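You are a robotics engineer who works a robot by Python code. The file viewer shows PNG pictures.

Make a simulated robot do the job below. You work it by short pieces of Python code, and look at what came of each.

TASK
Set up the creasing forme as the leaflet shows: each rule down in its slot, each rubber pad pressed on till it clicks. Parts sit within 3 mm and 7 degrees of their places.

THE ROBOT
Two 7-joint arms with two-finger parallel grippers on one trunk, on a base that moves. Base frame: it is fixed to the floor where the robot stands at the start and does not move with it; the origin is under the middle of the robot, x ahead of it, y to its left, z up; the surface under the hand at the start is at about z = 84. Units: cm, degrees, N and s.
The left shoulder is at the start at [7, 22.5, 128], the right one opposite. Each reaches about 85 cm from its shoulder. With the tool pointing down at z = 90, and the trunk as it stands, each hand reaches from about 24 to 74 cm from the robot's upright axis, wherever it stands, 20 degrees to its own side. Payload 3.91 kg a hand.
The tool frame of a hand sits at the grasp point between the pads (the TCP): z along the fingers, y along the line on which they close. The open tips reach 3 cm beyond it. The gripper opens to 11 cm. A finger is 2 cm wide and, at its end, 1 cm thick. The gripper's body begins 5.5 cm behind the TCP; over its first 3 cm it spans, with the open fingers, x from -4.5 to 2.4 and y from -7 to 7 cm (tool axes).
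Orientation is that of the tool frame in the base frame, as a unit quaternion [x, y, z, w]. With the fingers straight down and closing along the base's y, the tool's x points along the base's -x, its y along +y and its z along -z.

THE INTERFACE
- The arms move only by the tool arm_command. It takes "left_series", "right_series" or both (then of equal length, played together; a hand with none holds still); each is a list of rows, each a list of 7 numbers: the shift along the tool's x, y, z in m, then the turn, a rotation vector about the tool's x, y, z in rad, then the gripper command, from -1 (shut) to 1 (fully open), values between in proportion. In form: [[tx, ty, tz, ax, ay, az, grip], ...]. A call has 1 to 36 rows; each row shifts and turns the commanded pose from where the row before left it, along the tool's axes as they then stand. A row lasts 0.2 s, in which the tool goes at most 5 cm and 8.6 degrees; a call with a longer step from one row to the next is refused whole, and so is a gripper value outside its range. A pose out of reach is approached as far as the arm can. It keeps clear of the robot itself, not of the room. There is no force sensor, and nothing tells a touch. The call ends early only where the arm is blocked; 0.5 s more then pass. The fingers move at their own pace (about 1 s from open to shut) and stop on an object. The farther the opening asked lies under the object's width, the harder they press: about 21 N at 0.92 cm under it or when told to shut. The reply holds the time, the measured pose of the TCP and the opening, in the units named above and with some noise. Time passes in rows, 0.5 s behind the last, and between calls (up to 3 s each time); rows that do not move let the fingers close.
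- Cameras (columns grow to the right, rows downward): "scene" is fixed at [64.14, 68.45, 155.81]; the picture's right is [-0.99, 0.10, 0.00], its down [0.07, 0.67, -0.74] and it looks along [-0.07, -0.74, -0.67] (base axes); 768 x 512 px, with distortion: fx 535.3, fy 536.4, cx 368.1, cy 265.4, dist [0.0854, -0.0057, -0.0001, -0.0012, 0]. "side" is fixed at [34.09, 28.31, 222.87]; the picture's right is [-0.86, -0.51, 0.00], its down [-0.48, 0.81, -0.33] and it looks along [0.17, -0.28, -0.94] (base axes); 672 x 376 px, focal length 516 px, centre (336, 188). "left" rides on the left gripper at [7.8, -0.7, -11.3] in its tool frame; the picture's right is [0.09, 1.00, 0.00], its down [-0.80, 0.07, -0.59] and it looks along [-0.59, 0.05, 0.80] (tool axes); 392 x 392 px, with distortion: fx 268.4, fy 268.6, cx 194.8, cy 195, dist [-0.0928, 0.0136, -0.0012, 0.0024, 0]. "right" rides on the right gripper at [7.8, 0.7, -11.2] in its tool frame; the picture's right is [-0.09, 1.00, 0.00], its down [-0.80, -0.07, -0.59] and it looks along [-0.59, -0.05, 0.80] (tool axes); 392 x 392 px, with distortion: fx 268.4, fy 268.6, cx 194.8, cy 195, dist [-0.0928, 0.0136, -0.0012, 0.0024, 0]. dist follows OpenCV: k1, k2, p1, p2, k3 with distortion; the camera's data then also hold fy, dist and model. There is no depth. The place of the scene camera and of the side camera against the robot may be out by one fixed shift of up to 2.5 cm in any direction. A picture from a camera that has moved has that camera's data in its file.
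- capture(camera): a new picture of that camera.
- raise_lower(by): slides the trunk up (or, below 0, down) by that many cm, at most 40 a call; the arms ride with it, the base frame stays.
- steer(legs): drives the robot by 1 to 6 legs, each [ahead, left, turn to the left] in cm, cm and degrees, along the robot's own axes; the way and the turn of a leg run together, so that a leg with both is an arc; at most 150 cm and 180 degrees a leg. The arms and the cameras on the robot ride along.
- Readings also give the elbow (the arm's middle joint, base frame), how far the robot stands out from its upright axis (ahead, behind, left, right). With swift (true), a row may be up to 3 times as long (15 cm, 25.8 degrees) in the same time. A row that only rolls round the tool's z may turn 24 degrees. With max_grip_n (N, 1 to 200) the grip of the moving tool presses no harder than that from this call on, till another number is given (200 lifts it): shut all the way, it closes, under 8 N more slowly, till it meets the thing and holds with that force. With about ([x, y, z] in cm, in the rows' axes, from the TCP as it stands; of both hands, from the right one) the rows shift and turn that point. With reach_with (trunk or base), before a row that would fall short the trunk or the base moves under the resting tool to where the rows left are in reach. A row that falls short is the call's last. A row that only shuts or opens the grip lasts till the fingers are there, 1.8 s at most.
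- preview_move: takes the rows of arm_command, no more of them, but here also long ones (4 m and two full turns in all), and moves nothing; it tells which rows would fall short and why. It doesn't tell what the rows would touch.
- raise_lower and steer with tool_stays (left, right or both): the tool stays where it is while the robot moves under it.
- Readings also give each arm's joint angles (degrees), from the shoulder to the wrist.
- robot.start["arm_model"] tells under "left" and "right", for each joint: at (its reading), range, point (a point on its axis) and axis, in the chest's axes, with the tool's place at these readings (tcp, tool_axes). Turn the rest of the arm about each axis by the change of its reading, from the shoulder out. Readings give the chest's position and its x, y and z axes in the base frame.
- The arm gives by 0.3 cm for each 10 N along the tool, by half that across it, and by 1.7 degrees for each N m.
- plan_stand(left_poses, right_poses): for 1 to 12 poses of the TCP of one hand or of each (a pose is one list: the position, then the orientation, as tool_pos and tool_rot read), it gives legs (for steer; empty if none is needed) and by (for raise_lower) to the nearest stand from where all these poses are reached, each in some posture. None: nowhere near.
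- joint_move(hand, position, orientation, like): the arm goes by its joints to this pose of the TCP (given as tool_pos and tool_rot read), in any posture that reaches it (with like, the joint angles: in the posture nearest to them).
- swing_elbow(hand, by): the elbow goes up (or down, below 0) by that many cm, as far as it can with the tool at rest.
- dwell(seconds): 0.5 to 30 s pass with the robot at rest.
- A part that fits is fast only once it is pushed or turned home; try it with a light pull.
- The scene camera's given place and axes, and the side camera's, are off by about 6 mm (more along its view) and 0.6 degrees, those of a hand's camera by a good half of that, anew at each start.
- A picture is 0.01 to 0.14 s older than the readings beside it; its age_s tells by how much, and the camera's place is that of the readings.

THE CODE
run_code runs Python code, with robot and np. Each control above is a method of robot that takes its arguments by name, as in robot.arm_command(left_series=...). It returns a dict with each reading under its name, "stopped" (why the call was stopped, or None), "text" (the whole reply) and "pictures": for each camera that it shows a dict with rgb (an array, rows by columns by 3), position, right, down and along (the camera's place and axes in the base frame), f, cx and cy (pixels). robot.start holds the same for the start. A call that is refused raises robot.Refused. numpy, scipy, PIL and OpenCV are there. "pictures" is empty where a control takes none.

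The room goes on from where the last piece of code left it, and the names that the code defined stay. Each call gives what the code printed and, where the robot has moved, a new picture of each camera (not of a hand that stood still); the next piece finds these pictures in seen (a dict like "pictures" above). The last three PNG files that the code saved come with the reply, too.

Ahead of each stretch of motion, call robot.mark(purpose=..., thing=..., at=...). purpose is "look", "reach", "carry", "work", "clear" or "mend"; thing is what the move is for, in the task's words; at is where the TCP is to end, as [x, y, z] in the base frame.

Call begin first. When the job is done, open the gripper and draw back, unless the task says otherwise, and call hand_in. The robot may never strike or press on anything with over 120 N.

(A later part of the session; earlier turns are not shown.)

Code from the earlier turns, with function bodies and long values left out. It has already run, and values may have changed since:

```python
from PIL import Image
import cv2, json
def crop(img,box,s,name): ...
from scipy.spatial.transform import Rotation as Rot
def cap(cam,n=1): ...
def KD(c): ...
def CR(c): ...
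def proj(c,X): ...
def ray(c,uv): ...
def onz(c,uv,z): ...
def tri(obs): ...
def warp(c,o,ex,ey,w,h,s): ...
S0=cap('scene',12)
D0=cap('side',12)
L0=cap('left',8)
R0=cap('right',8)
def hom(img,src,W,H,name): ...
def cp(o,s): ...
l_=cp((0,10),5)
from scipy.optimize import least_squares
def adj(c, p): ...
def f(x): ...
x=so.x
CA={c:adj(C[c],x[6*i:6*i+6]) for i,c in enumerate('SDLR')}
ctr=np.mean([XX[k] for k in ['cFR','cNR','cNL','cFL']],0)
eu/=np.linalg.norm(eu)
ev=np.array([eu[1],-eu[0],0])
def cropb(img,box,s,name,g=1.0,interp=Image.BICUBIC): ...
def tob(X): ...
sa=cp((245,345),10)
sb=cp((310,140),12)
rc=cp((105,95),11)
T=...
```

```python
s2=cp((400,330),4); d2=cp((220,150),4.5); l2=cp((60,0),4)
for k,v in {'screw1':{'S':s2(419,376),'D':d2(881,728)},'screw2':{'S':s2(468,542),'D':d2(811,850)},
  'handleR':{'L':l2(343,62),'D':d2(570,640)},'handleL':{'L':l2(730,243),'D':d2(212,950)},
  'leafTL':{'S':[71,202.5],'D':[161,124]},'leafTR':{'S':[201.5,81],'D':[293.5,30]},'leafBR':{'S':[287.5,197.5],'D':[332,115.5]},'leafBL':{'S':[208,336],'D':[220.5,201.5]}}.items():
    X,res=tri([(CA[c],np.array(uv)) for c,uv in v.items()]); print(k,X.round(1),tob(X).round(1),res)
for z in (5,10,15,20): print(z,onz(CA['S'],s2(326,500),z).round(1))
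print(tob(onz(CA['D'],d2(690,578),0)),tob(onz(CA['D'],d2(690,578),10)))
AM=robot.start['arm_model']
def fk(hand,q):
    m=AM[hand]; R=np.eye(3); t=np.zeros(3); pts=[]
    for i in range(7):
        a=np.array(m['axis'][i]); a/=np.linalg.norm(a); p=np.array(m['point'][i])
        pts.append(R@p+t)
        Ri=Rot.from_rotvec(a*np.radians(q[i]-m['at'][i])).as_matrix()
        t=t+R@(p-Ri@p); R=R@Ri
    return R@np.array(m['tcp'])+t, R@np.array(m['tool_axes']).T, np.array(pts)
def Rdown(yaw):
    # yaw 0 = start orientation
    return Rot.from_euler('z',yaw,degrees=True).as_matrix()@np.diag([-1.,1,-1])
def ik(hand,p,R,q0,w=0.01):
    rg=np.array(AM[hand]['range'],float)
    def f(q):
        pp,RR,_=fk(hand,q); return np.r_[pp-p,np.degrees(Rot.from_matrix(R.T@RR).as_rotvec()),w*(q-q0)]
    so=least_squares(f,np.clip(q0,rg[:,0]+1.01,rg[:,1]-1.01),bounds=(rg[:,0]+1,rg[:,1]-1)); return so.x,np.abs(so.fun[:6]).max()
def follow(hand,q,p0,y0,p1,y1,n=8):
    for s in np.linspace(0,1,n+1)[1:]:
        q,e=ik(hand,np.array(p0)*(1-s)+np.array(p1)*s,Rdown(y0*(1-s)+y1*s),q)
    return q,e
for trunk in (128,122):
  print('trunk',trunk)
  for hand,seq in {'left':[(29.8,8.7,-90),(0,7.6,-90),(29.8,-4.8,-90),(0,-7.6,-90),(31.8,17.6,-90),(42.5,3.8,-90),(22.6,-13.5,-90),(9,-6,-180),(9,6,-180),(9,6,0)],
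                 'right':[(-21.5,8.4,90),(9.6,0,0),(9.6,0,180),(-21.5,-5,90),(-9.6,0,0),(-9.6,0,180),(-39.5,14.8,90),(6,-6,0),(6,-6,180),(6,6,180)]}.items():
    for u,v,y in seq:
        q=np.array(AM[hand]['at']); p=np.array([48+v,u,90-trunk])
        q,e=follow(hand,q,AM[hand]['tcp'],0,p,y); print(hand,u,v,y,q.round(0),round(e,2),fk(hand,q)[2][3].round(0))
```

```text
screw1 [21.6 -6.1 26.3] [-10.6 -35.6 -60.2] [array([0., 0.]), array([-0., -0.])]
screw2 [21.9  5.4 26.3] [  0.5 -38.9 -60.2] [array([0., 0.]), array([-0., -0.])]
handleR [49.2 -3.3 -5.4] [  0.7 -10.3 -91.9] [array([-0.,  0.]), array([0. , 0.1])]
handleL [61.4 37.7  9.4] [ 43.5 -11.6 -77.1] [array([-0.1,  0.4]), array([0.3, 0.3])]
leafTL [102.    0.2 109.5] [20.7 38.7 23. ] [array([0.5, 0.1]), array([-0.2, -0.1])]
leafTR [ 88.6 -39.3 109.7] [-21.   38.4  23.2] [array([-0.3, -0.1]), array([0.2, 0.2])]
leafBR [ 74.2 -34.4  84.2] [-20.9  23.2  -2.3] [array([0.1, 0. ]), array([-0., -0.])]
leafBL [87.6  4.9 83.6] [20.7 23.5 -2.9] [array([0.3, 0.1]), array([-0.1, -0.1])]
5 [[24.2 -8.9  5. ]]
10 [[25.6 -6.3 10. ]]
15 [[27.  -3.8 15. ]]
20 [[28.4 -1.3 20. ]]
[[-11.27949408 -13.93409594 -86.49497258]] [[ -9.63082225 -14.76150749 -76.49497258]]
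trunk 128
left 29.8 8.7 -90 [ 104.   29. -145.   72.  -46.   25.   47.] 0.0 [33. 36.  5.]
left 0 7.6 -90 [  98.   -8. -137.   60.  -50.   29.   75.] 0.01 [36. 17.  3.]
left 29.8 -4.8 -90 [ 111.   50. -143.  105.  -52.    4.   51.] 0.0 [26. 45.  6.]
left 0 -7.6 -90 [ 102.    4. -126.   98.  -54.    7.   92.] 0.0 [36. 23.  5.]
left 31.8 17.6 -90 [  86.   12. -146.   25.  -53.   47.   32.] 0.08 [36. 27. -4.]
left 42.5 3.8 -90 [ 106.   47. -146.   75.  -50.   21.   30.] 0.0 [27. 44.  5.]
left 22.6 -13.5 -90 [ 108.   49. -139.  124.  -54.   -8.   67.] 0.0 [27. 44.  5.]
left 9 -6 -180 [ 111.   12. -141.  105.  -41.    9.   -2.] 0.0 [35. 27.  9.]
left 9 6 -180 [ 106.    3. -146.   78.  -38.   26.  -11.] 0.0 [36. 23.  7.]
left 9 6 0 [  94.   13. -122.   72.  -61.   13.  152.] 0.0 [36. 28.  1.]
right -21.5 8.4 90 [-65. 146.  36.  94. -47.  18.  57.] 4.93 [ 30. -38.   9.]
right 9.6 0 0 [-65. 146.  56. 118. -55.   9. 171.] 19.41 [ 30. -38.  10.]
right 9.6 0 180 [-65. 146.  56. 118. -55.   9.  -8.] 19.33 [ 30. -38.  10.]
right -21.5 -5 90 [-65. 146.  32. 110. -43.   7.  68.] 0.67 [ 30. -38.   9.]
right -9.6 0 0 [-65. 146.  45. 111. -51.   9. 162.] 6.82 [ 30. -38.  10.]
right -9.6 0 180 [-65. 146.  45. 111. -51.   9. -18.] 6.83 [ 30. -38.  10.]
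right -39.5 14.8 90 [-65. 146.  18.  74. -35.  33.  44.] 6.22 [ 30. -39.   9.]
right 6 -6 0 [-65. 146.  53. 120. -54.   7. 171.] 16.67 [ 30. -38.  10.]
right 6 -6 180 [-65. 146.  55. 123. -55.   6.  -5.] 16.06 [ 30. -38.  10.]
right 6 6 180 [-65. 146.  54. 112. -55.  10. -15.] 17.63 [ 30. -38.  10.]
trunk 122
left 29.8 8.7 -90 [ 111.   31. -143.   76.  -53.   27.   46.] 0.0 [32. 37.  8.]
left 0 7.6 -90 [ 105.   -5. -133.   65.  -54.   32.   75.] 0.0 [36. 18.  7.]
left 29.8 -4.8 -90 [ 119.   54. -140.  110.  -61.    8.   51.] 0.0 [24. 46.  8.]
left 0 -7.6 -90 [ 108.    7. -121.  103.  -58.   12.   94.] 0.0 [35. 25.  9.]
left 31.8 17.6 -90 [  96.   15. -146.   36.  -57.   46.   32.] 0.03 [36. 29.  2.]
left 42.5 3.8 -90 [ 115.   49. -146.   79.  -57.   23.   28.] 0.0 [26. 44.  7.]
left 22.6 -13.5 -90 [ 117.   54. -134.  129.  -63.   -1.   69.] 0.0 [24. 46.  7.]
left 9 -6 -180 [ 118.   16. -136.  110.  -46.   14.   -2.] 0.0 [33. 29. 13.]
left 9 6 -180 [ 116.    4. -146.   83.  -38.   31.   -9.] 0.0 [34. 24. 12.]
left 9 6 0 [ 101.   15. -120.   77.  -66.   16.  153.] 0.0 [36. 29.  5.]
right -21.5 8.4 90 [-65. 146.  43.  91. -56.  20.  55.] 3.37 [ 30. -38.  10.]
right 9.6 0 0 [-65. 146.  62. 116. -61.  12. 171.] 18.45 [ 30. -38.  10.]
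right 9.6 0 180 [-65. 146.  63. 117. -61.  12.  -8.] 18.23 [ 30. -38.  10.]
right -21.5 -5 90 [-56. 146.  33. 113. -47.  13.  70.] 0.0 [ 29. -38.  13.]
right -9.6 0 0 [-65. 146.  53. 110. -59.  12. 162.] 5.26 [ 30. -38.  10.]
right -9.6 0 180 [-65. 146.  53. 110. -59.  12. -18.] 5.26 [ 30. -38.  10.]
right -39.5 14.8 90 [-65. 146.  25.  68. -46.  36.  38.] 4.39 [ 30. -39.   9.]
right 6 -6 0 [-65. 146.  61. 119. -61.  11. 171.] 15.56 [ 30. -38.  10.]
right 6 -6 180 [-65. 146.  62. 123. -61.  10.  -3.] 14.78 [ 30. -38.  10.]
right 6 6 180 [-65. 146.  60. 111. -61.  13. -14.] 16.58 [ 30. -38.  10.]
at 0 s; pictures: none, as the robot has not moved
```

```python
cropb(S0['rgb'],(220,0,480,180),5,'a.png',1.6)
cropb(D0['rgb'],(340,0,672,200),4,'b.png',1.8)
qR=np.array([160,40,-137,122.7,-69.6,43.9,158.9]); print(fk('right',qR)[0])
for u,v,y in [(-21.5,8.4,90),(9.6,0,0),(9.6,0,180),(-21.5,-5,90),(-9.6,0,0),(-9.6,0,180),(-39.5,14.8,90),(6,-6,0),(6,-6,180),(6,6,180),(6,6,0),(-6,6,0),(-6,-6,0)]:
    q,e=follow('right',qR,AM['right']['tcp'],0,np.array([47+v,u,90-128]),y); print(u,v,y,q.round(0),round(e,2),fk('right',q)[2][3].round(0))
```

```text
[ 38.29730577 -20.71005132  -8.12438936]
-21.5 8.4 90 [ 106.   20. -146.   78.  -42.   24.   61.] 0.0 [ 34. -32.   6.]
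9.6 0 0 [  87.  -11. -112.   61.  -69.    8.  164.] 0.01 [ 36. -15.  -2.]
9.6 0 180 [ 106.  -22. -143.   71.  -35.   31.   12.] 0.02 [ 33. -10.   6.]
-21.5 -5 90 [ 113.   34. -146.  110.  -44.    5.   68.] 0.0 [ 31. -38.   9.]
-9.6 0 0 [ 108.   12. -139.   95.  -44.   14.  171.] 0.0 [ 35. -28.   8.]
-9.6 0 180 [ 112.    8. -146.   96.  -36.   17.   -5.] 0.0 [ 35. -25.  10.]
-39.5 14.8 90 [  93.   26. -146.   42.  -49.   40.   30.] 0.02 [ 34. -35.   0.]
6 -6 0 [ 79.   2. -99.  81. -79. -10. 169.] 0.0 [ 36. -22.  -6.]
6 -6 180 [ 117.  -21. -146.   92.  -23.   23.   25.] 0.01 [ 32. -10.  11.]
6 6 180 [ 102.  -19. -146.   61.  -37.   36.    2.] 0.01 [ 34. -12.   4.]
6 6 0 [  95.  -14. -132.   56.  -55.   27.  167.] 0.01 [ 35. -14.   1.]
-6 6 0 [ 104.    3. -139.   77.  -44.   24.  167.] 0.0 [ 36. -23.   6.]
-6 -6 0 [  93.   20. -116.  102.  -65.   -2.  170.] 0.0 [ 35. -31.   1.]
at 0 s; pictures: a.png, b.png
```

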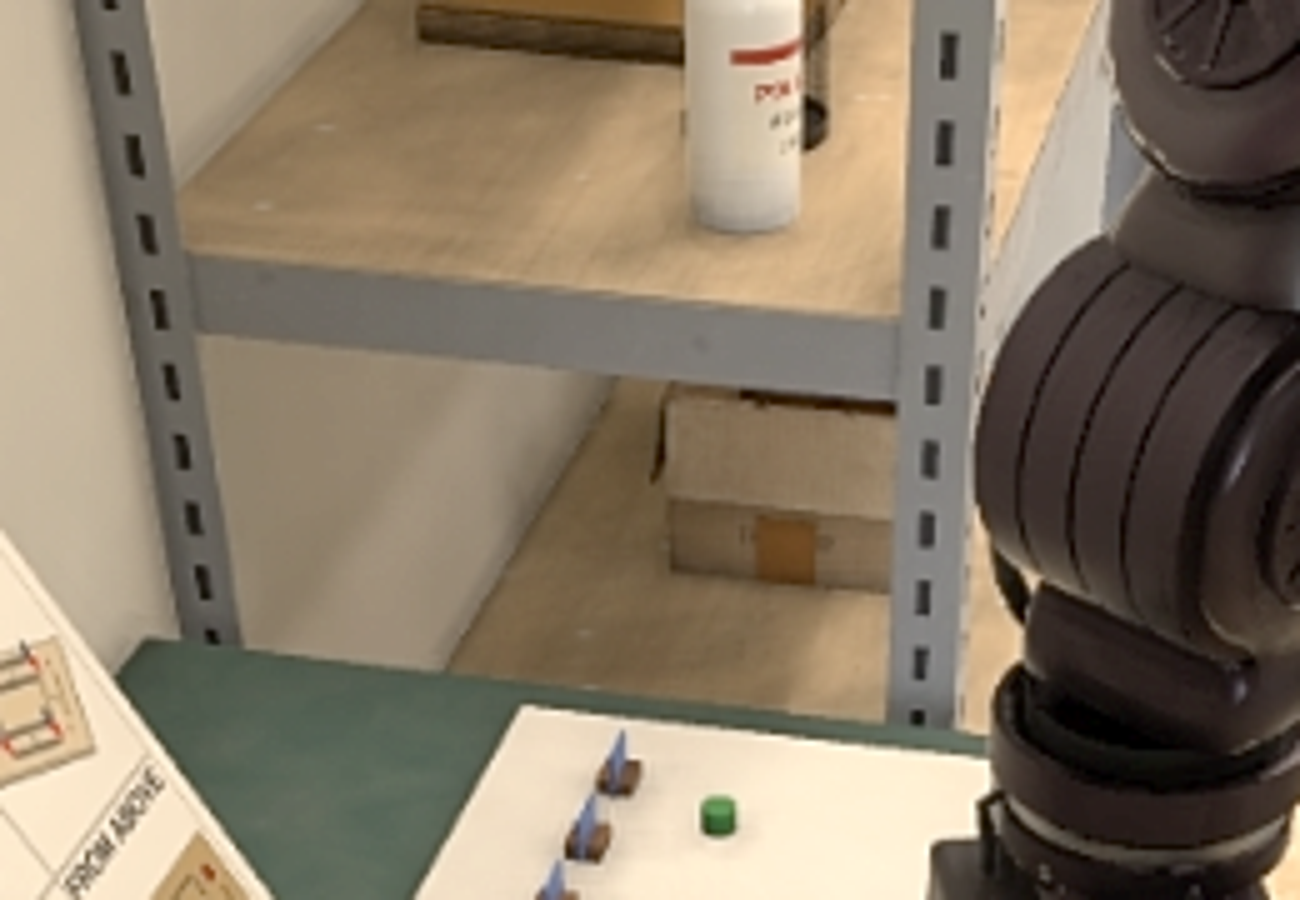

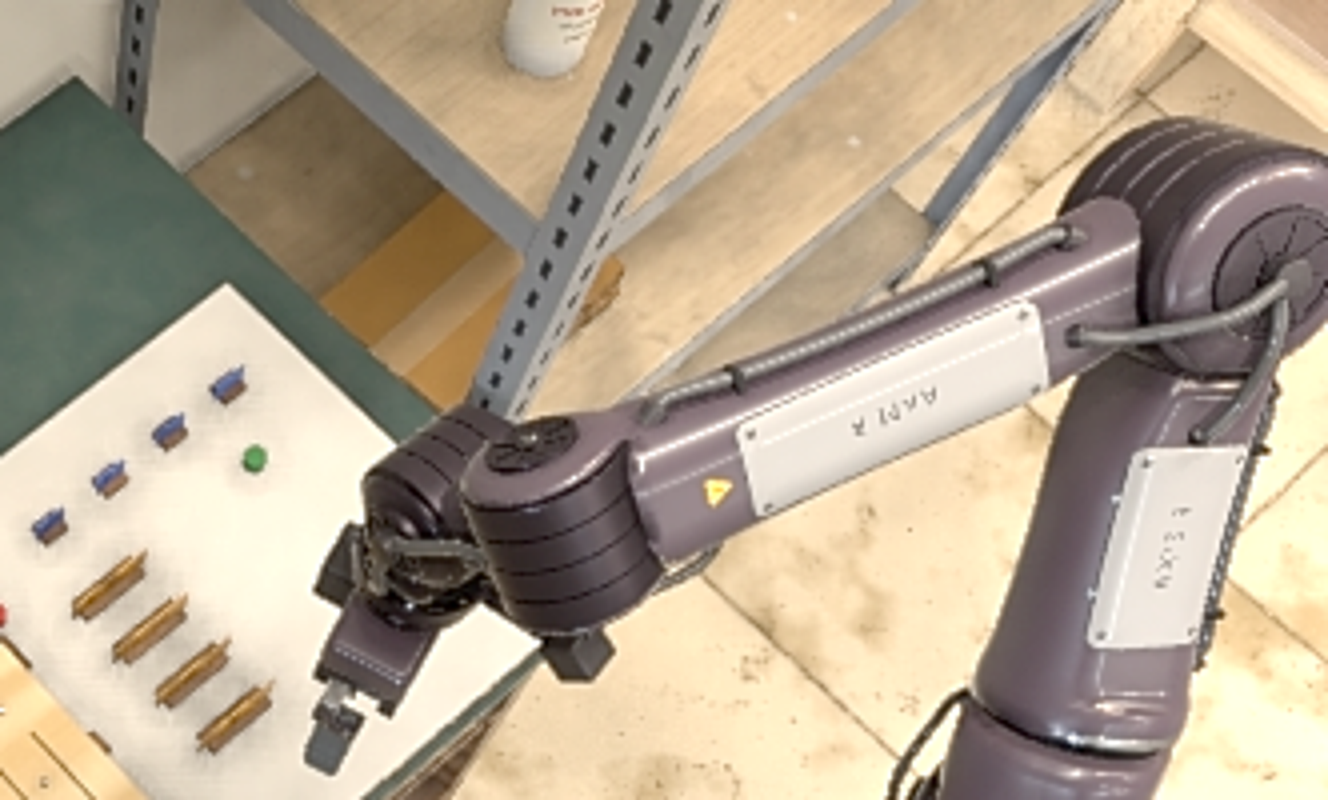

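```python
s3=cp((220,0),5); d3=cp((340,0),4)
for k,v in {'post':{'S':s3(905,318),'D':d3(541,222)},'sheetFR':{'S':s3(520,705),'D':d3(228,283)},'benchFR':{'S':s3(147,640),'D':d3(76,77)}}.items():
    X,res=tri([(CA[c],np.array(uv)) for c,uv in v.items()]); print(k,X.round(1),tob(X).round(1),res)
from scipy import ndimage as ndi
def blobs(c,col):
    a=c['rgb'].astype(float); r,g,b=a[...,0],a[...,1],a[...,2]
    m=((r>1.9*g)&(r>45)) if col=='red' else ((g>1.25*r)&(g>1.3*b)&(g>25))
    lab,n=ndi.label(m); out=[]
    for i in range(1,n+1):
        yy,xx=np.nonzero(lab==i)
        if len(yy)>15: out.append((xx.mean(),yy.mean(),len(yy)))
    return out
for col in('red','green'):
    for c in 'SD':
        for x_,y_,n in blobs(CA[c],col):
            b=tob(onz(CA[c],[x_,y_],ctr[2]-0.9))[0]
            if abs(b[0])<46 and -16<b[1]<21: print(col,c,b.round(2),n)
```

```text
post [ 45.1 -61.7 102.8] [-56.    4.1  16.3] [array([-0.7, -0.3]), array([0.4, 0.5])]
sheetFR [ 64.9 -57.5  85.1] [-45.7  21.7  -1.4] [array([0.2, 0.1]), array([-0.1, -0.1])]
benchFR [ 85.  -69.1  83.6] [-50.4  44.4  -2.9] [array([-0.1, -0. ]), array([0., 0.])]
red S [-14.06  12.25  -0.9 ] 47
red S [16.82 18.44 -0.9 ] 83
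red S [15.53 -8.65 -0.9 ] 95
red S [ 22.9  -13.36  -0.9 ] 108
red D [-13.71  12.22  -0.9 ] 26
red D [16.99 18.32 -0.9 ] 31
green S [-36.84   9.02  -0.9 ] 39
green S [31.52 17.82 -0.9 ] 112
green S [35.68 -7.51 -0.9 ] 136
green S [42.1   4.16 -0.9 ] 160
green D [-36.65   9.13  -0.9 ] 26
green D [31.65 17.77 -0.9 ] 31
green D [42.13  4.1  -0.9 ] 37
green D [35.72 -7.56 -0.9 ] 35
at 0 s; pictures: none, as the robot has not moved
```

```python
def frb(u,v,w=0): return ctr+eu*u+ev*v+np.array([0,0,w])
def show(r):
    print({k:v for k,v in r.items() if k not in('pictures','text')})
th=np.degrees(np.arctan2(ev[1],ev[0])); d=frb(0,-47)[:2]
a=np.radians(-th/2); v=np.array([[np.cos(a),-np.sin(a)],[np.sin(a),np.cos(a)]])@d/0.9957
print(th,d,v)
robot.mark(purpose='reach',thing='black rule',at=[float(x) for x in frb(29.8,8.7,3.2)])
r1=robot.steer(legs=[[float(v[0]),float(v[1]),float(th)]])
print(r1['text']); print(r1['pictures'].keys())
```

```text
-18.35306937186135 [14.14031879  7.54797362] [12.81070482  9.74834411]
time_s: 2.0
left_tool_pos: [69.64, 8.22, 114.82]
left_tool_rot: [0.161, 0.987, 0.001, -0.002]
left_opening: 11.01
left_joint angles: [124.7, 32.0, -116.1, 90.6, -83.8, 28.8, 143.4]
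left_elbow: [53.96, 33.03, 142.24]
right_tool_pos: [45.2, -24.81, 119.63]
right_tool_rot: [0.161, 0.987, 0.0, -0.002]
right_opening: 10.99
right_joint angles: [-19.8, 140.1, 42.9, 122.5, -69.6, 44.0, 158.8]
right_elbow: [17.07, -36.47, 150.0]
trunk travel left (down, up): [-77.5, 16.5]
robot x, y, heading: [14.75, 7.32, -18.4]
stands out: [57.5, 26.5, 44.8, 48.5]
chest position: [14.96, 7.28, 127.93]
chest axes: [[0.9479, -0.3184, -0.0052], [0.3184, 0.9479, 0.0], [0.0049, -0.0016, 1.0]]
dict_keys([])
at 2 s; pictures: scene, right, left, side
```

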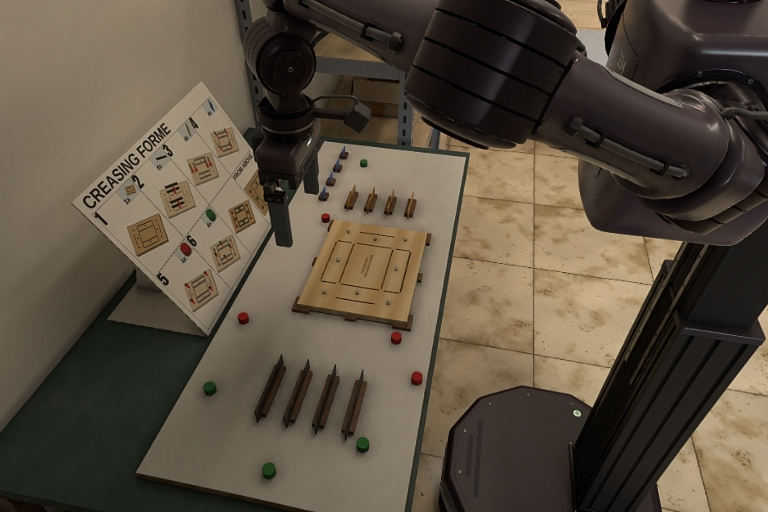

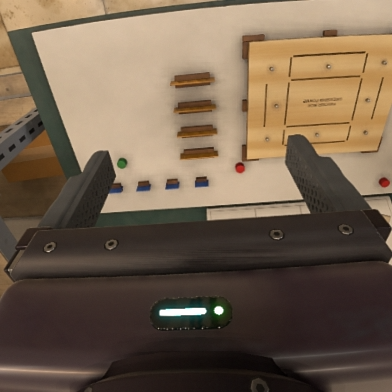

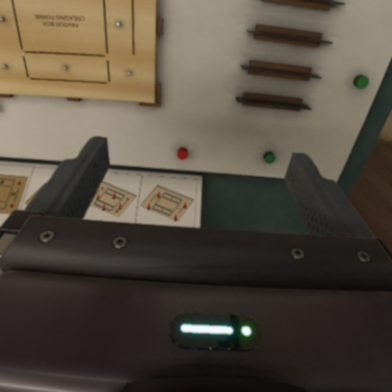

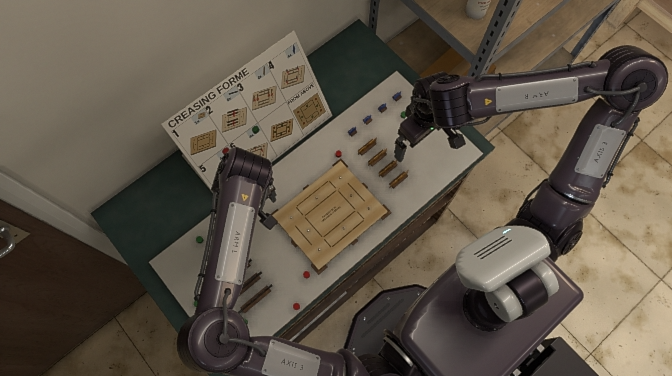

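```python
def tool(r,h): return np.array(r[h+'_tool_pos'],float), Rot.from_quat(r[h+'_tool_rot']).as_matrix()
L1,R1,S1,D1=[dict(seen[k]) for k in('left','right','scene','side')]
for r,cs in((robot.start,{'left':L0,'right':R0}),(r1,{'left':L1,'right':R1})):
    for h,c in cs.items():
        p,R=tool(r,h); print(h,(R.T@(c['position']-p)).round(3),(CR(c)@R).round(4).ravel())
print(L1['position'],L1['right'])
LAY0=dict(v1=4.0,v2=7.6,u1=6.0,u2=9.6,hk=5.7,hb=3.65,vc=5.95,hl=1.45)
def slots(L):
    s={}
    for n,v in(('kF2',L['v2']),('kF1',L['v1']),('kN1',-L['v1']),('kN2',-L['v2'])): s[n]=(np.array([0,v]),np.array([1.,0]),L['hk'])
    for n,u in(('bL2',L['u2']),('bL1',L['u1']),('bR1',-L['u1']),('bR2',-L['u2'])): s[n]=(np.array([u,0]),np.array([0,1.]),L['hb'])
    for n,u,v in(('lFL',1,1),('lNL',1,-1),('lFR',-1,1),('lNR',-1,-1)): s[n]=(np.array([u*L['u1'],v*L['vc']]),np.array([0,1.]),L['hl'])
    return s
def b2w(B,uvw):
    uvw=np.atleast_2d(np.asarray(uvw,float))
    if uvw.shape[1]==2: uvw=np.c_[uvw,np.zeros(len(uvw))]
    a=np.radians(B[3]); e=np.array([[np.cos(a),np.sin(a),0],[np.sin(a),-np.cos(a),0],[0,0,1]])
    return B[:3]+uvw@e
def w2b(B,X):
    a=np.radians(B[3]); e=np.array([[np.cos(a),np.sin(a),0],[np.sin(a),-np.cos(a),0],[0,0,1]])
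    return (np.asarray(X)-B[:3])@e.T
B=np.r_[ctr,np.degrees(np.arctan2(eu[1],eu[0]))]
def samp(img,uv):
    uv=np.asarray(uv); return ndi.map_coordinates(img,[uv[...,1],uv[...,0]],order=1,mode='nearest')
def overlay(c,lines,box,s,name,g=1.2,pts=None):
    a=(255*np.clip(c['rgb']/255.*g,0,1)**0.8).astype(np.uint8)
    im=np.array(Image.fromarray(a).crop(box).resize((int((box[2]-box[0])*s),int((box[3]-box[1])*s)),Image.BICUBIC))
    for L_,col in lines:
        uv=(proj(c,L_)-box[:2]+0.5)*s-0.5
        cv2.polylines(im,[np.round(np.clip(uv,-1e4,1e4)*16).astype(np.int32)],False,col,1,cv2.LINE_AA,4)
    if pts is not None:
        for p in pts: cv2.circle(im,tuple(np.round(((np.array(p)-box[:2]+0.5)*s-0.5)*16).astype(int)),24,(255,0,255),-1,cv2.LINE_AA,4)
    if name: Image.fromarray(im).save(name)
    return im
def slotlines(B,L,col=(0,255,255)):
    return [(b2w(B,[m+d*t for t in np.linspace(-h,h,7)]),col) for m,d,h in slots(L).values()]
EX={c:x[6*i:6*i+6].copy() for i,c in enumerate('SDLR')}
overlay(adj(L1,EX['L']),slotlines(B,LAY0),(0,0,200,130),7,'a.png')
overlay(adj(R1,EX['R']),slotlines(B,LAY0),(232,20,392,170),8,'b.png')
```

```text
left [  7.64  -0.79 -11.35] [ 0.0878  0.9961  0.0014 -0.8009  0.0714 -0.5946 -0.5924  0.0511  0.804 ]
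right [  7.729   0.875 -11.235] [-8.660e-02  9.962e-01  9.000e-04 -8.031e-01 -6.930e-02 -5.918e-01
 -5.895e-01 -5.200e-02  8.061e-01]
left [  7.741  -0.76  -11.258] [ 0.0861  0.9963  0.0014 -0.8006  0.07   -0.595  -0.5929  0.0501  0.8037]
right [  7.793   0.929 -11.17 ] [-8.890e-02  9.960e-01 -4.000e-04 -8.011e-01 -7.170e-02 -5.942e-01
 -5.919e-01 -5.250e-02  8.043e-01]
[ 62.1    9.93 126.11] [2.35e-01 9.72e-01 3.00e-04]
at 2 s; pictures: a.png, b.png
```

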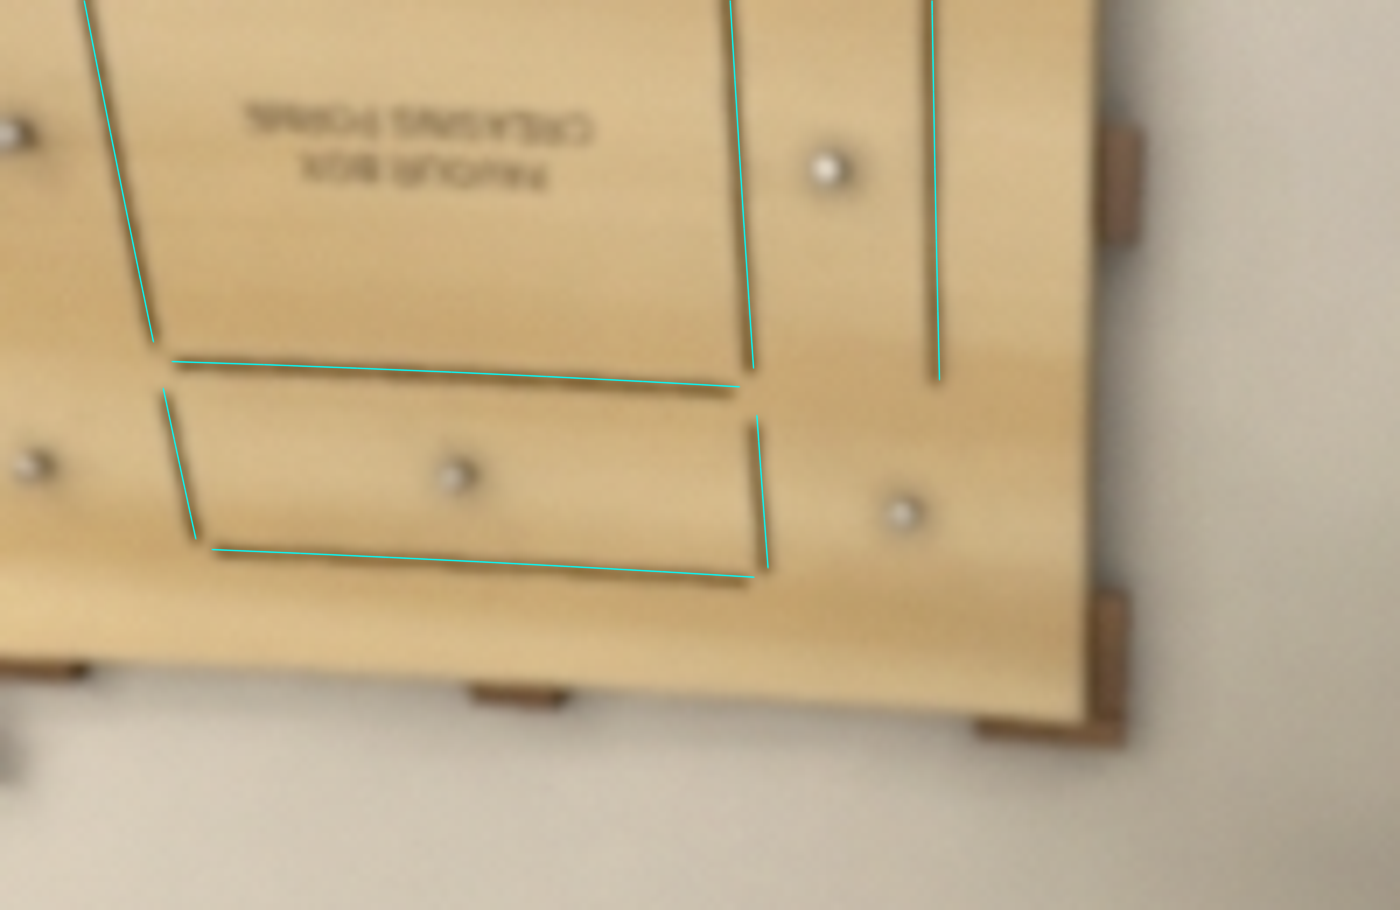

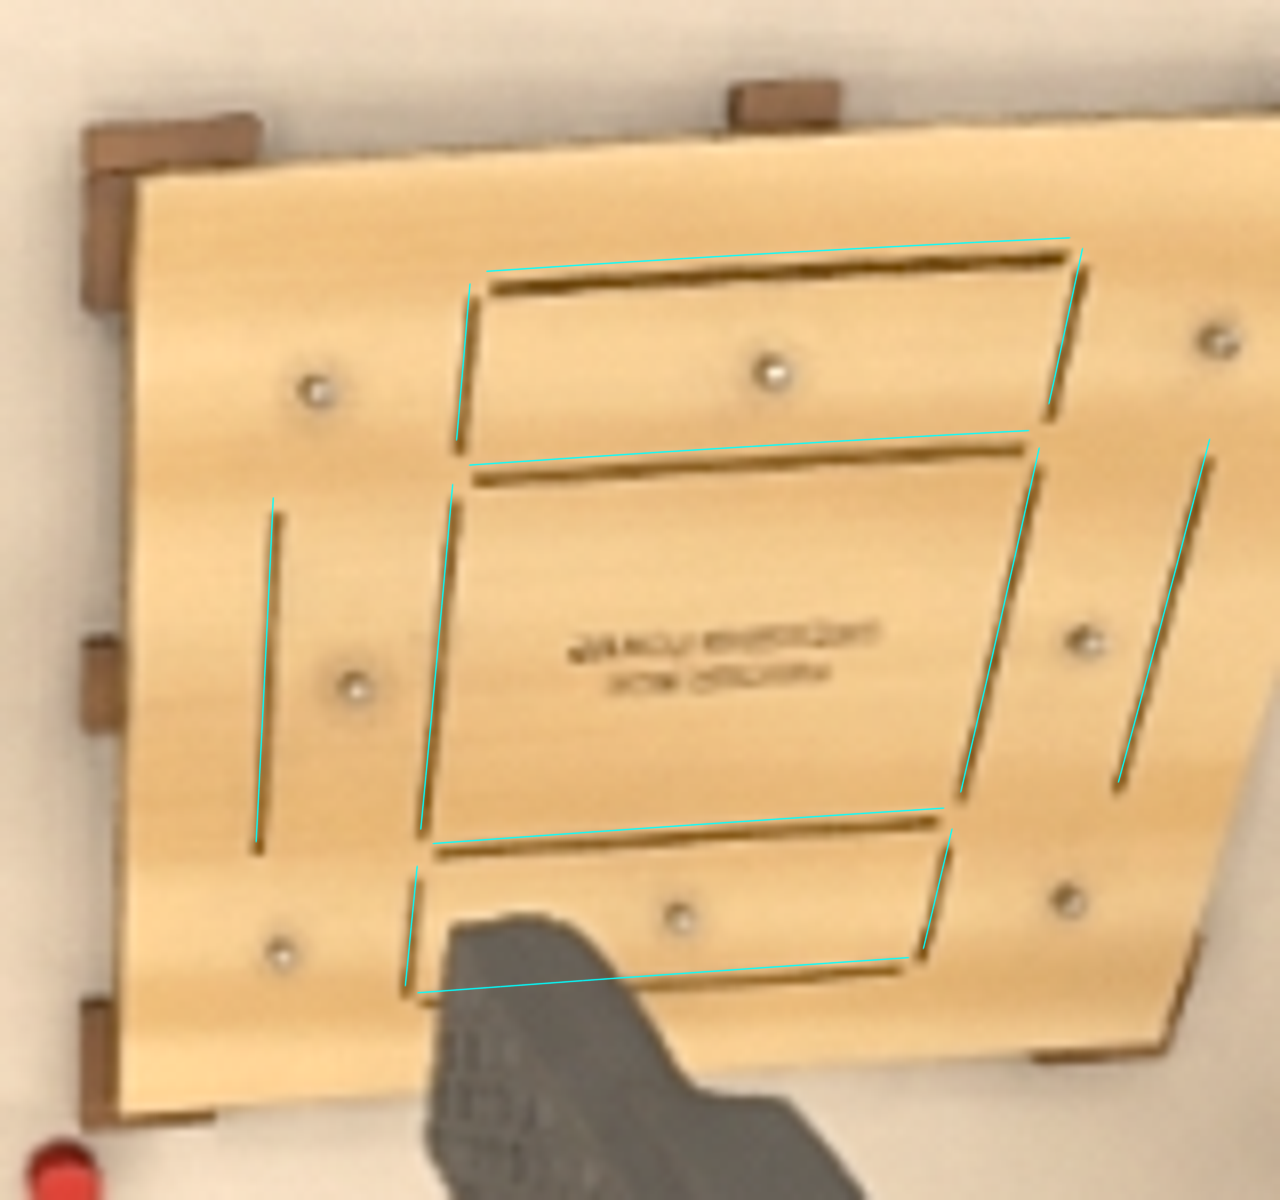

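```python
def iswood(rgb):
    r,g,b=rgb[...,0],rgb[...,1],rgb[...,2]
    return (r>70)&(r>1.3*b)&(g>1.15*b)&(r<1.5*g)&(r>g)
def samp3(c,uv):
    im=c['rgb'].astype(np.float32); return np.stack([samp(im[...,i],uv) for i in range(3)],-1)
def meas_slots(c,B,L,skip=(),search=3.0,step=0.35):
    H,Wd=c['rgb'].shape[:2]; out={}
    for n,(m,d,h) in slots(L).items():
        if n in skip: continue
        ts=np.arange(-h+0.4,h-0.39,step); nrm=np.array([-d[1],d[0]])
        X=b2w(B,m+ts[:,None]*d)
        ok=((X-c['position'])@CR(c)[2]>3); Yc=(X-c['position'])@CR(c).T; ok&=(np.abs(Yc[:,:2]).max(1)<0.9*Yc[:,2])
        p=proj(c,X); p2=proj(c,b2w(B,m+(ts[:,None]+0.05)*d)); p3=proj(c,b2w(B,m+ts[:,None]*d+0.1*nrm))
        res=[]
        for i in np.nonzero(ok)[0]:
            tg=p2[i]-p[i]; tg/=np.linalg.norm(tg); nn=np.array([-tg[1],tg[0]]); sc=abs((p3[i]-p[i])@nn)*10
            W=0.15*sc+(3.0 if sc>7 else 2.4); q=p[i].copy()
            if not(W+search+2<q[0]<Wd-W-search-3 and W+search+2<q[1]<H-W-search-3): continue
            s=np.arange(-search,search+.01,0.25); I=samp3(c,q+s[:,None]*nn)[:,:2].sum(1); I=ndi.gaussian_filter1d(I,3+sc*0.2,mode='nearest'); q=q+s[np.argmin(I)]*nn
            good=True
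            for it in range(3):
                s=np.linspace(-W-1,W+1,41); col=np.mean([samp3(c,q+s[:,None]*nn+tg*k) for k in(-0.7,0,0.7)],0); I=col[:,:2].sum(1)
                a=s<=-W; b=s>=W
                if not(iswood(col[a]).all() and iswood(col[b]).all()) or abs(np.log(I[a].mean()/I[b].mean()))>0.13: good=False;break
                bg=np.interp(s,[s[a].mean(),s[b].mean()],[I[a].mean(),I[b].mean()]); dk=1-I/bg
                if dk.max()<0.15: good=False;break
                w=np.clip(dk-0.15*dk.max(),0,None); q=q+nn*(w@s)/w.sum()
            if good and np.linalg.norm(q-p[i])<search+0.5: res.append((q[0],q[1],dk.sum()*(s[1]-s[0])/sc,dk.max(),ts[i]))
        if len(res)>=3: out[n]=np.array(res)
    return out
def undist(c,uv):
    K,D=KD(c); n=cv2.undistortPointsIter(np.asarray(uv,float).reshape(-1,1,2),K,D,None,None,(3,50,1e-9)).reshape(-1,2); return np.c_[n,np.ones(len(n))]
def lineres(c,P0,P1,n3):
    R=CR(c); a=R@(P0-c['position']); b=R@(P1-c['position']); l=np.cross(a,b); l/=np.linalg.norm(l[:2]); return n3@l*c['f']
def slotres(c,B,L,M):
    S=slots(L); r=[]
    for n,n3 in M.items():
        m,d,h=S[n]; E=b2w(B,[m-d*h,m+d*h]); r.append(lineres(c,E[0],E[1],n3)*min(1,np.sqrt(6/len(n3))))
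    return np.concatenate(r) if r else np.zeros(0)
def fitpose(c,B,L,M,sp=0.3,sr=0.5):
    so=least_squares(lambda p:np.r_[slotres(adj(c,p),B,L,M)/0.1,p[:3]/sp,p[3:]/sr],np.zeros(6),loss='soft_l1'); return so.x
def getM(c,B,L,skip=(),search=3.0):
    m=meas_slots(c,B,L,skip,search); M={n:undist(c,v[:,:2]) for n,v in m.items()}
    if not M: return {},{},c
    c2=adj(c,fitpose(c,B,L,M)); m=meas_slots(c2,B,L,skip,1.5); M={n:undist(c,v[:,:2]) for n,v in m.items()}
    c2=adj(c,fitpose(c,B,L,M)); S=slots(L)
    for n in list(M):
        mm,d,h=S[n]; E=b2w(B,[mm-d*h,mm+d*h]); k=np.abs(lineres(c2,E[0],E[1],M[n]))<0.8
        if k.sum()<3: del M[n]; del m[n]
        else: M[n]=M[n][k]; m[n]=m[n][k]
    return M,m,c2
SH=[]
def addshot(key,c,name,skip=(),search=3.0):
    M,m,c2=getM(adj(c,EX[key]),B,LAY,skip,search); SH.append(dict(key=key,c=c,M=M,m=m,name=name,pts=[]))
    print(name,{n:(len(v),round(np.median(v[:,2]),3)) for n,v in m.items()}); return SH[-1]
LAY=dict(LAY0)
for key,c,n in(('S',S0,'S0'),('D',D1,'D1'),('L',L0,'L0'),('R',R0,'R0'),('L',L1,'L1'),('R',R1,'R1')): addshot(key,c,n)
def BA(sp=0.04,sr=0.05,verbose=True,fixlay=False):
    global B,LAY
    hs=[s for s in SH if s['key'] in 'LR']
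    def un(x):
        L=dict(LAY); L.update(zip(('v1','v2','u1','u2'),x[4:8])); return x[:4],L,{k:x[8+6*i:14+6*i] for i,k in enumerate('SDLR')},x[32:].reshape(-1,6)
    def f(x):
        Bx,L,E,N=un(x); r=[]; j=0
        for s in SH:
            e=E[s['key']]
            if s['key'] in 'LR': e=e+N[j]; j+=1
            r.append(slotres(adj(s['c'],e),Bx,L,s['M'])/0.12)
        for k in 'SDLR': r+= [E[k][:3]/(1.5 if k in 'SD' else 0.22),E[k][3:]/(0.5 if k in 'SD' else 0.25)]
        r+=[N[:,:3].ravel()/sp,N[:,3:].ravel()/sr]
        if fixlay: r.append((x[4:8]-[4,7.6,6,9.6])/0.0005)
        return np.concatenate(r)
    x0=np.r_[B,[LAY[k] for k in('v1','v2','u1','u2')],np.concatenate([EX[k] for k in 'SDLR']),np.zeros(6*len(hs))]
    so=least_squares(f,x0,loss='soft_l1',f_scale=2); B,LAY,E,N=un(so.x); EX.update(E)
    sd=np.sqrt(np.diag(np.linalg.inv(so.jac.T@so.jac)))
    for s,n in zip(hs,N): s['N']=n
    if verbose:
        print('cost',round(so.cost,1),len(so.fun),'B',B.round(3),sd[:4].round(3),so.x[4:8].round(3))
        for i,k in enumerate('SDLR'): print(k,EX[k].round(3),sd[8+6*i:14+6*i].round(2))
        for s in hs: print(s['name'],s['N'].round(3), np.std(slotres(adj(s['c'],EX[s['key']]+s['N']),B,LAY,s['M'])).round(3))
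BA()
```

```text
S0 {'kF2': (31, np.float64(0.164)), 'kF1': (31, np.float64(0.164)), 'kN1': (31, np.float64(0.16)), 'kN2': (31, np.float64(0.21)), 'bL2': (19, np.float64(0.176)), 'bL1': (19, np.float64(0.168)), 'bR1': (19, np.float64(0.16)), 'bR2': (17, np.float64(0.16)), 'lFL': (7, np.float64(0.169)), 'lNL': (7, np.float64(0.167)), 'lFR': (7, np.float64(0.15)), 'lNR': (7, np.float64(0.153))}
D1 {'kF2': (31, np.float64(0.172)), 'kF1': (31, np.float64(0.146)), 'kN1': (31, np.float64(0.168)), 'kN2': (31, np.float64(0.177)), 'bL2': (19, np.float64(0.138)), 'bL1': (19, np.float64(0.124)), 'bR1': (19, np.float64(0.128)), 'bR2': (19, np.float64(0.128)), 'lFL': (7, np.float64(0.118)), 'lNL': (7, np.float64(0.117)), 'lFR': (7, np.float64(0.125)), 'lNR': (7, np.float64(0.111))}
L0 {'kF2': (23, np.float64(0.15)), 'kF1': (24, np.float64(0.143)), 'kN1': (24, np.float64(0.149)), 'kN2': (25, np.float64(0.169)), 'bL2': (15, np.float64(0.138)), 'bL1': (19, np.float64(0.132)), 'lFL': (7, np.float64(0.137)), 'lNL': (7, np.float64(0.142))}
R0 {'kF2': (31, np.float64(0.178)), 'kF1': (31, np.float64(0.164)), 'kN1': (18, np.float64(0.164)), 'kN2': (22, np.float64(0.183)), 'bR1': (19, np.float64(0.153)), 'bR2': (19, np.float64(0.15)), 'lFL': (7, np.float64(0.151)), 'lNL': (3, np.float64(0.177)), 'lFR': (7, np.float64(0.134)), 'lNR': (7, np.float64(0.158))}
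L1 {'kF2': (31, np.float64(0.135)), 'kF1': (31, np.float64(0.135)), 'bL2': (15, np.float64(0.153)), 'bL1': (14, np.float64(0.151)), 'bR1': (13, np.float64(0.156)), 'lFL': (7, np.float64(0.151)), 'lFR': (7, np.float64(0.156))}
R1 {'kF2': (16, np.float64(0.155)), 'kF1': (31, np.float64(0.149)), 'kN1': (31, np.float64(0.146)), 'kN2': (31, np.float64(0.187)), 'bL2': (19, np.float64(0.15)), 'bL1': (19, np.float64(0.153)), 'bR1': (19, np.float64(0.146)), 'bR2': (19, np.float64(0.133)), 'lFL': (7, np.float64(0.138)), 'lNL': (7, np.float64(0.151)), 'lFR': (4, np.float64(0.138)), 'lNR': (7, np.float64(0.146))}
cost 73.3 1138 B [58.971 -7.609 86.41  71.533] [0.171 0.144 0.289 0.152] [3.994 7.592 5.996 9.593]
S [-1.661 -0.493 -0.279 -0.589 -0.266  0.126] [0.35 0.3  0.43 0.08 0.16 0.11]
D [-1.447 -1.487  0.271  0.617  0.06  -0.121] [0.65 0.81 0.5  0.32 0.26 0.16]
L [-0.015 -0.09   0.31   0.251 -0.145 -0.293] [0.19 0.17 0.2  0.12 0.14 0.14]
R [-0.125  0.108 -0.254 -0.385 -0.117 -0.167] [0.14 0.14 0.18 0.1  0.13 0.14]
L0 [-0.002 -0.029  0.004  0.036 -0.003  0.028] 0.034
R0 [ 0.015  0.011  0.045 -0.013 -0.002  0.001] 0.037
L1 [ 0.002  0.026  0.005 -0.026 -0.002 -0.04 ] 0.046
R1 [-0.019 -0.007 -0.058  0.001 -0.002 -0.007] 0.044
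at 2 s; pictures: none, as the robot has not moved
```

```python
LAY=dict(LAY0); BA(fixlay=True,verbose=False); LAY=dict(LAY0)
NOM={}
for h,key,cs,sy in(('left','L',[(robot.start,L0),(r1,L1)],-1),('right','R',[(robot.start,R0),(r1,R1)],1)):
    Rc=np.mean([CR(c)@tool(r,h)[1] for r,c in cs],0)
    NOM[key]=dict({k:v for k,v in cs[0][1].items() if k in('f','fy','cx','cy','dist')},position=np.array([7.77,0.73*sy,-11.25]),right=Rc[0],down=Rc[1],along=Rc[2])
def toolcam(key,rgb):
    c=adj(NOM[key],EX[key]); c['rgb']=rgb; return c
def fingerlines(op):
    out=[]
    for s in(-1,1):
        y=s*op/2
        out.append((np.array([[1,y,-2],[1,y,3],[-1,y,3],[-1,y,-2]]),(0,255,255)))
        out.append((np.array([[1,y,3],[1,y+s,3],[1,y+s,0]]),(255,255,0)))
    return out
for key,c,n in(('L',L0,'a.png'),('R',R0,'b.png')):
    tc=toolcam(key,c['rgb'])
    a=overlay(tc,fingerlines(11),(35,125,135,235),7,None,2.0); b=overlay(tc,fingerlines(11),(270,125,370,235),7,None,2.0)
    Image.fromarray(np.hstack([a,b])).save(n)
cropb(S1['rgb'],(240,100,350,260),8,'c.png',2.2)
```

```text
at 2 s; pictures: a.png, b.png, c.png
```

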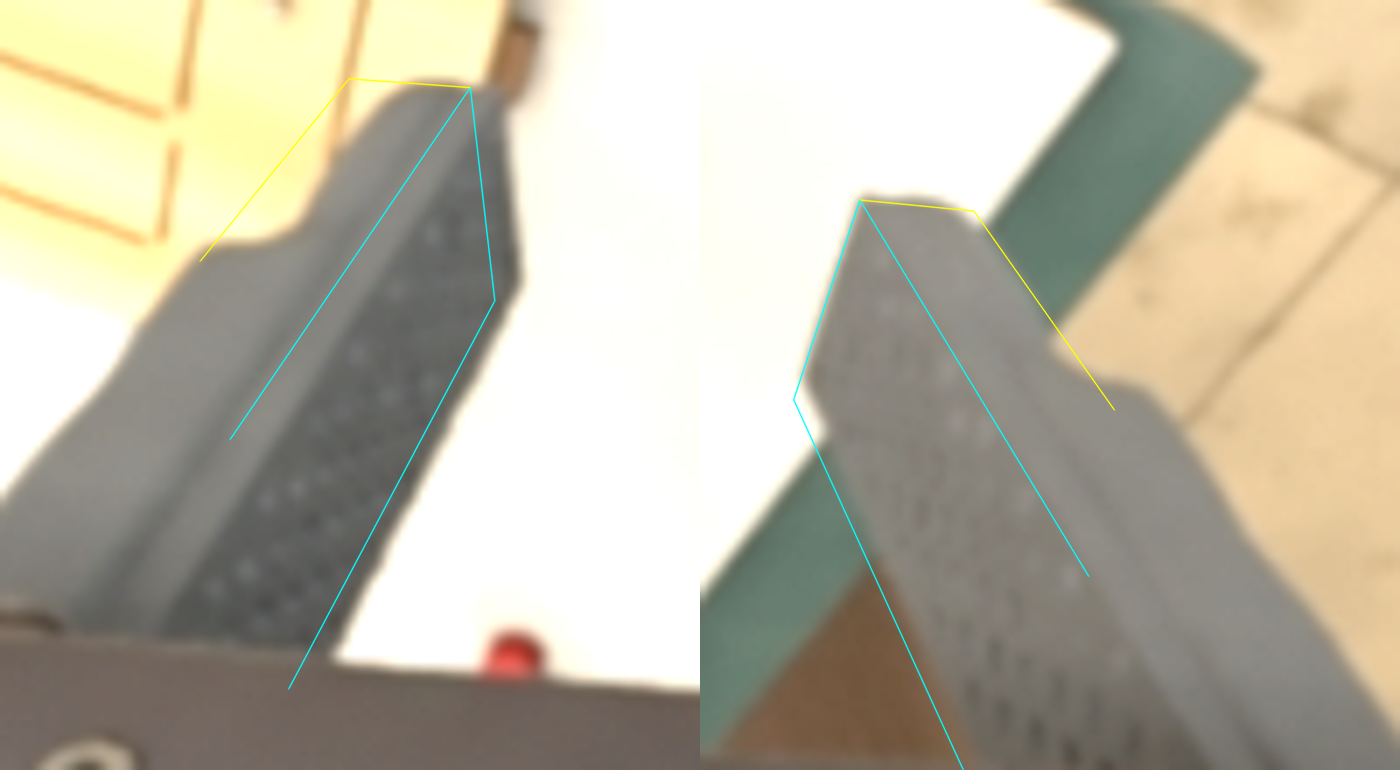

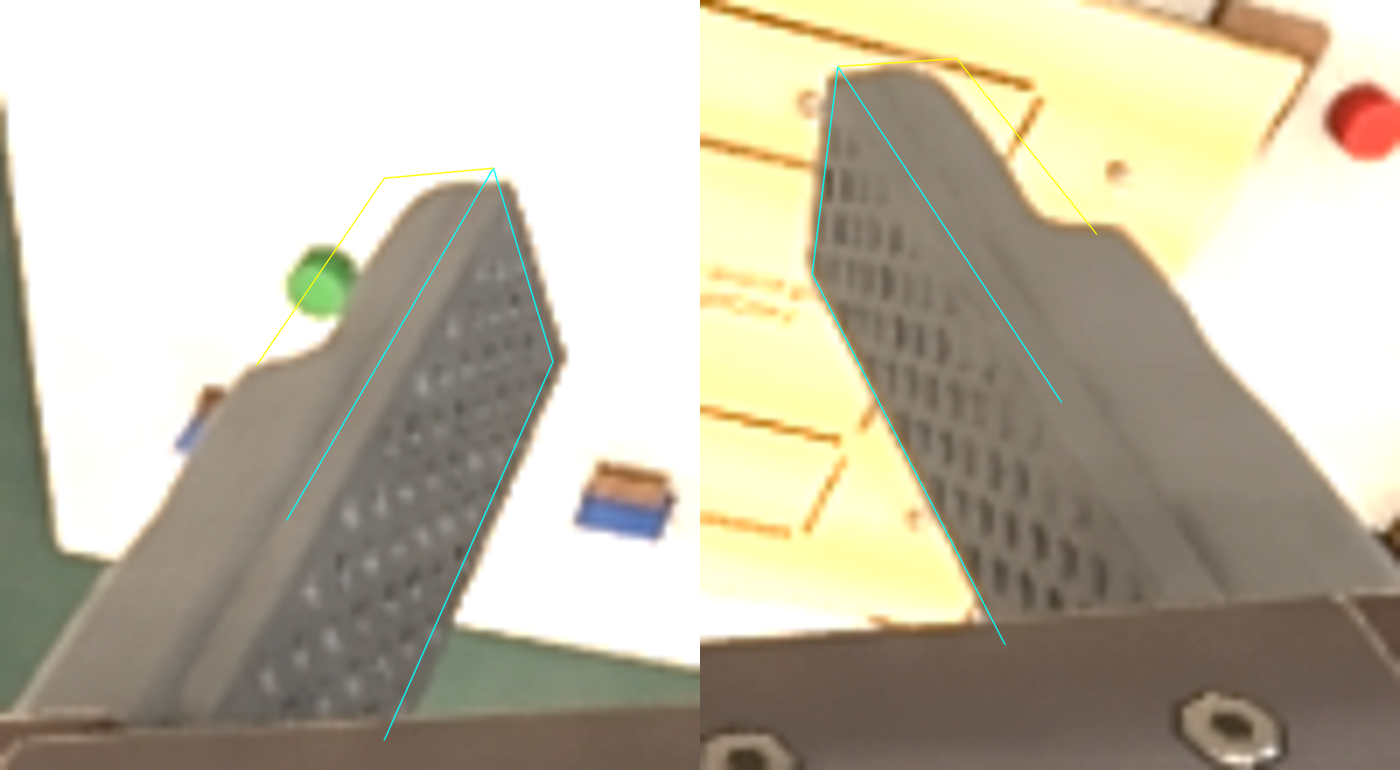

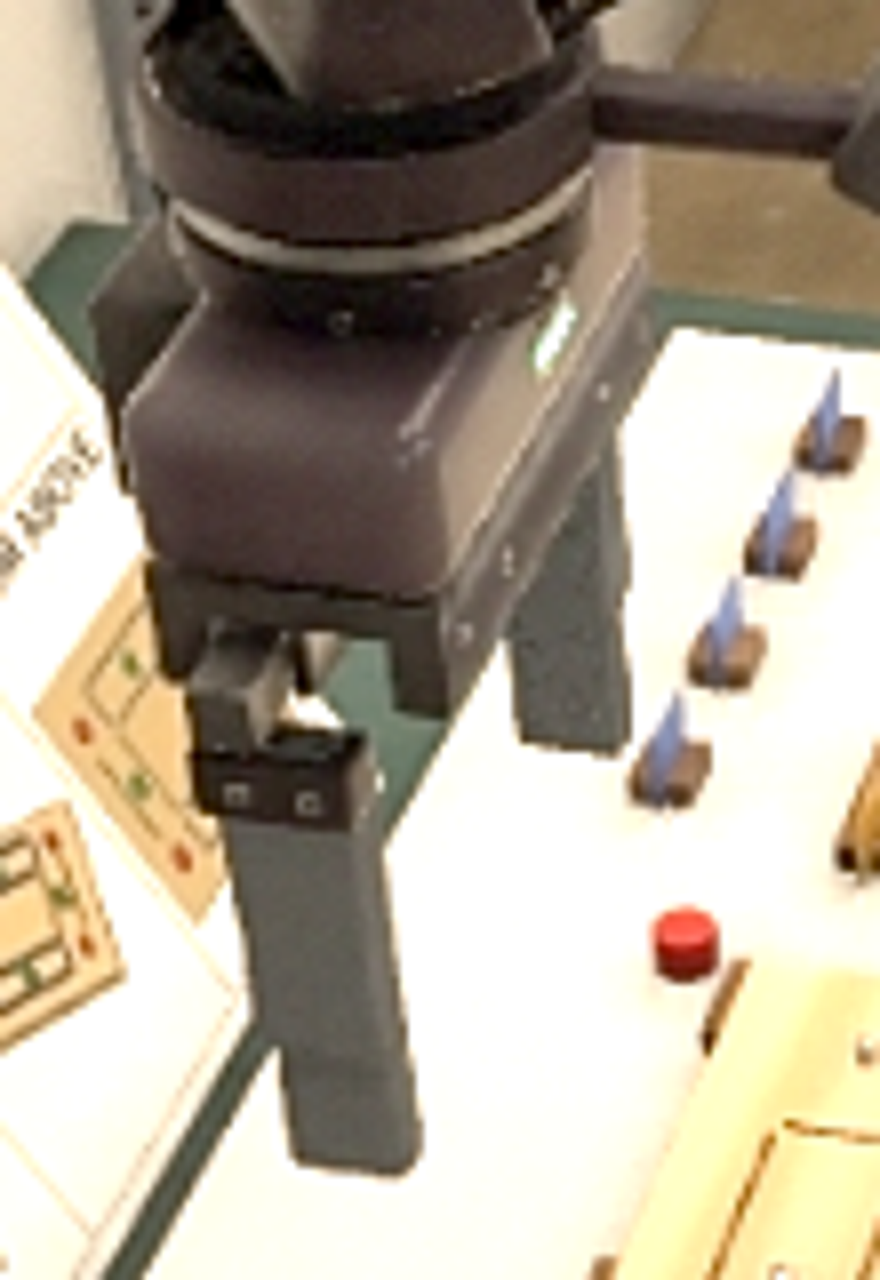

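```python
def gray(c): 
    return c['rgb'].astype(np.float32).mean(2)
def edgepts(I,p0,p1,n=10,search=3,sign=0,sm=0.6,trim=0.15,minc=4):
    p0=np.array(p0,float);p1=np.array(p1,float); tg=(p1-p0)/np.linalg.norm(p1-p0); nn=np.array([-tg[1],tg[0]]); out=[]
    for t in np.linspace(trim,1-trim,n):
        q=p0+(p1-p0)*t; s=np.arange(-search-3,search+3.01,0.1)
        pr=np.mean([samp(I,q+s[:,None]*nn+tg*k) for k in(-0.6,0,0.6)],0); g=ndi.gaussian_filter1d(pr,sm*10,order=1,mode='nearest')*10
        g=np.abs(g) if sign==0 else g*sign
        gg=np.where(np.abs(s)<=search,g,-1e9); i=np.argmax(gg)
        if g[i]<minc or abs(s[i])>search-0.05: continue
        d=0.5*(g[i-1]-g[i+1])/(g[i-1]-2*g[i]+g[i+1]); out.append(q+nn*(s[i]+0.1*d))
    return np.array(out).reshape(-1,2)
fa=cp((35,125),7); fb=cp((270,125),7)
FC={'L':{-1:(fa(503,92),fa(526,283),fa(335,655)),1:(fb(162,194),fb(103,378),fb(250,690))},
    'R':{-1:(fa(512,181),fa(566,354),fa(455,620)),1:(fb(129,76),fb(111,270),fb(282,610))}}
FE={}
for key,cs in(('L',(L0,L1)),('R',(R0,R1))):
    for s in(-1,1):
        a,b,c_=FC[key][s]
        FE[key,s,'tip']=np.vstack([edgepts(gray(c),a,b,8,2,minc=12) for c in cs]); FE[key,s,'far']=np.vstack([edgepts(gray(c),b,c_,12,2,minc=12) for c in cs])
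        for nm in('tip','far'):
            n3=undist(NOM[key],FE[key,s,nm]); m=n3[:,:2]-n3[:,:2].mean(0); print(key,s,nm,len(n3),(np.linalg.svd(m)[1][1]/np.sqrt(len(m))*268).round(3))
SC={}
ims=[]
for key,c,g in(('L',L0,[(46,236),(120,242),(297,254),(363,256)]),('R',R0,[(50,247),(111,244),(277,234),(346,229)])):
    row=[]
    for p in g:
        row.append(overlay(c,[],(p[0]-12,p[1]-12,p[0]+13,p[1]+13),12,None,2.2))
    ims.append(np.hstack(row))
Image.fromarray(np.vstack(ims)).save('a.png')
```

```text
L -1 tip 16 0.093
L -1 far 24 0.11
L 1 tip 16 0.056
Traceback (most recent call last):
  File "code17", line 23, in <module>
    n3=undist(NOM[key],FE[key,s,nm]); m=n3[:,:2]-n3[:,:2].mean(0); print(key,s,nm,len(n3),(np.linalg.svd(m)[1][1]/np.sqrt(len(m))*268).round(3))
                                                                                           ~~~~~~~~~~~~~~~~~~~^^^
IndexError: index 1 is out of bounds for axis 0 with size 1
at 2 s; pictures: none, as the robot has not moved
```

```python
for key,cs in(('L',(L0,L1)),('R',(R0,R1))):
    for s in(-1,1):
        a,b,c_=FC[key][s]
        FE[key,s,'tip']=np.vstack([edgepts(gray(c),a,b,8,2,minc=10) for c in cs]); FE[key,s,'far']=np.vstack([edgepts(gray(c),b,c_,14,2,minc=5,trim=0.08) for c in cs])
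        for nm in('tip','far'):
            n3=undist(NOM[key],FE[key,s,nm]); m=n3[:,:2]-n3[:,:2].mean(0); print(key,s,nm,len(n3),(np.linalg.svd(m)[1][-1]/np.sqrt(len(m))*268).round(3))
ims=[]
SG={'L':[(46,236),(120,242),(297,254),(363,256)],'R':[(50,247),(111,244),(277,234),(346,229)]}
for key,c in(('L',L0),('R',R0)):
    ims.append(np.hstack([overlay(c,[],(p[0]-12,p[1]-12,p[0]+13,p[1]+13),12,None,2.2) for p in SG[key]]))
Image.fromarray(np.vstack(ims)).save('a.png')
```

```text
L -1 tip 16 0.093
L -1 far 28 0.103
L 1 tip 16 0.056
L 1 far 6 0.147
R -1 tip 16 0.061
R -1 far 28 0.134
R 1 tip 15 0.065
R 1 far 28 0.094
at 2 s; pictures: a.png
```

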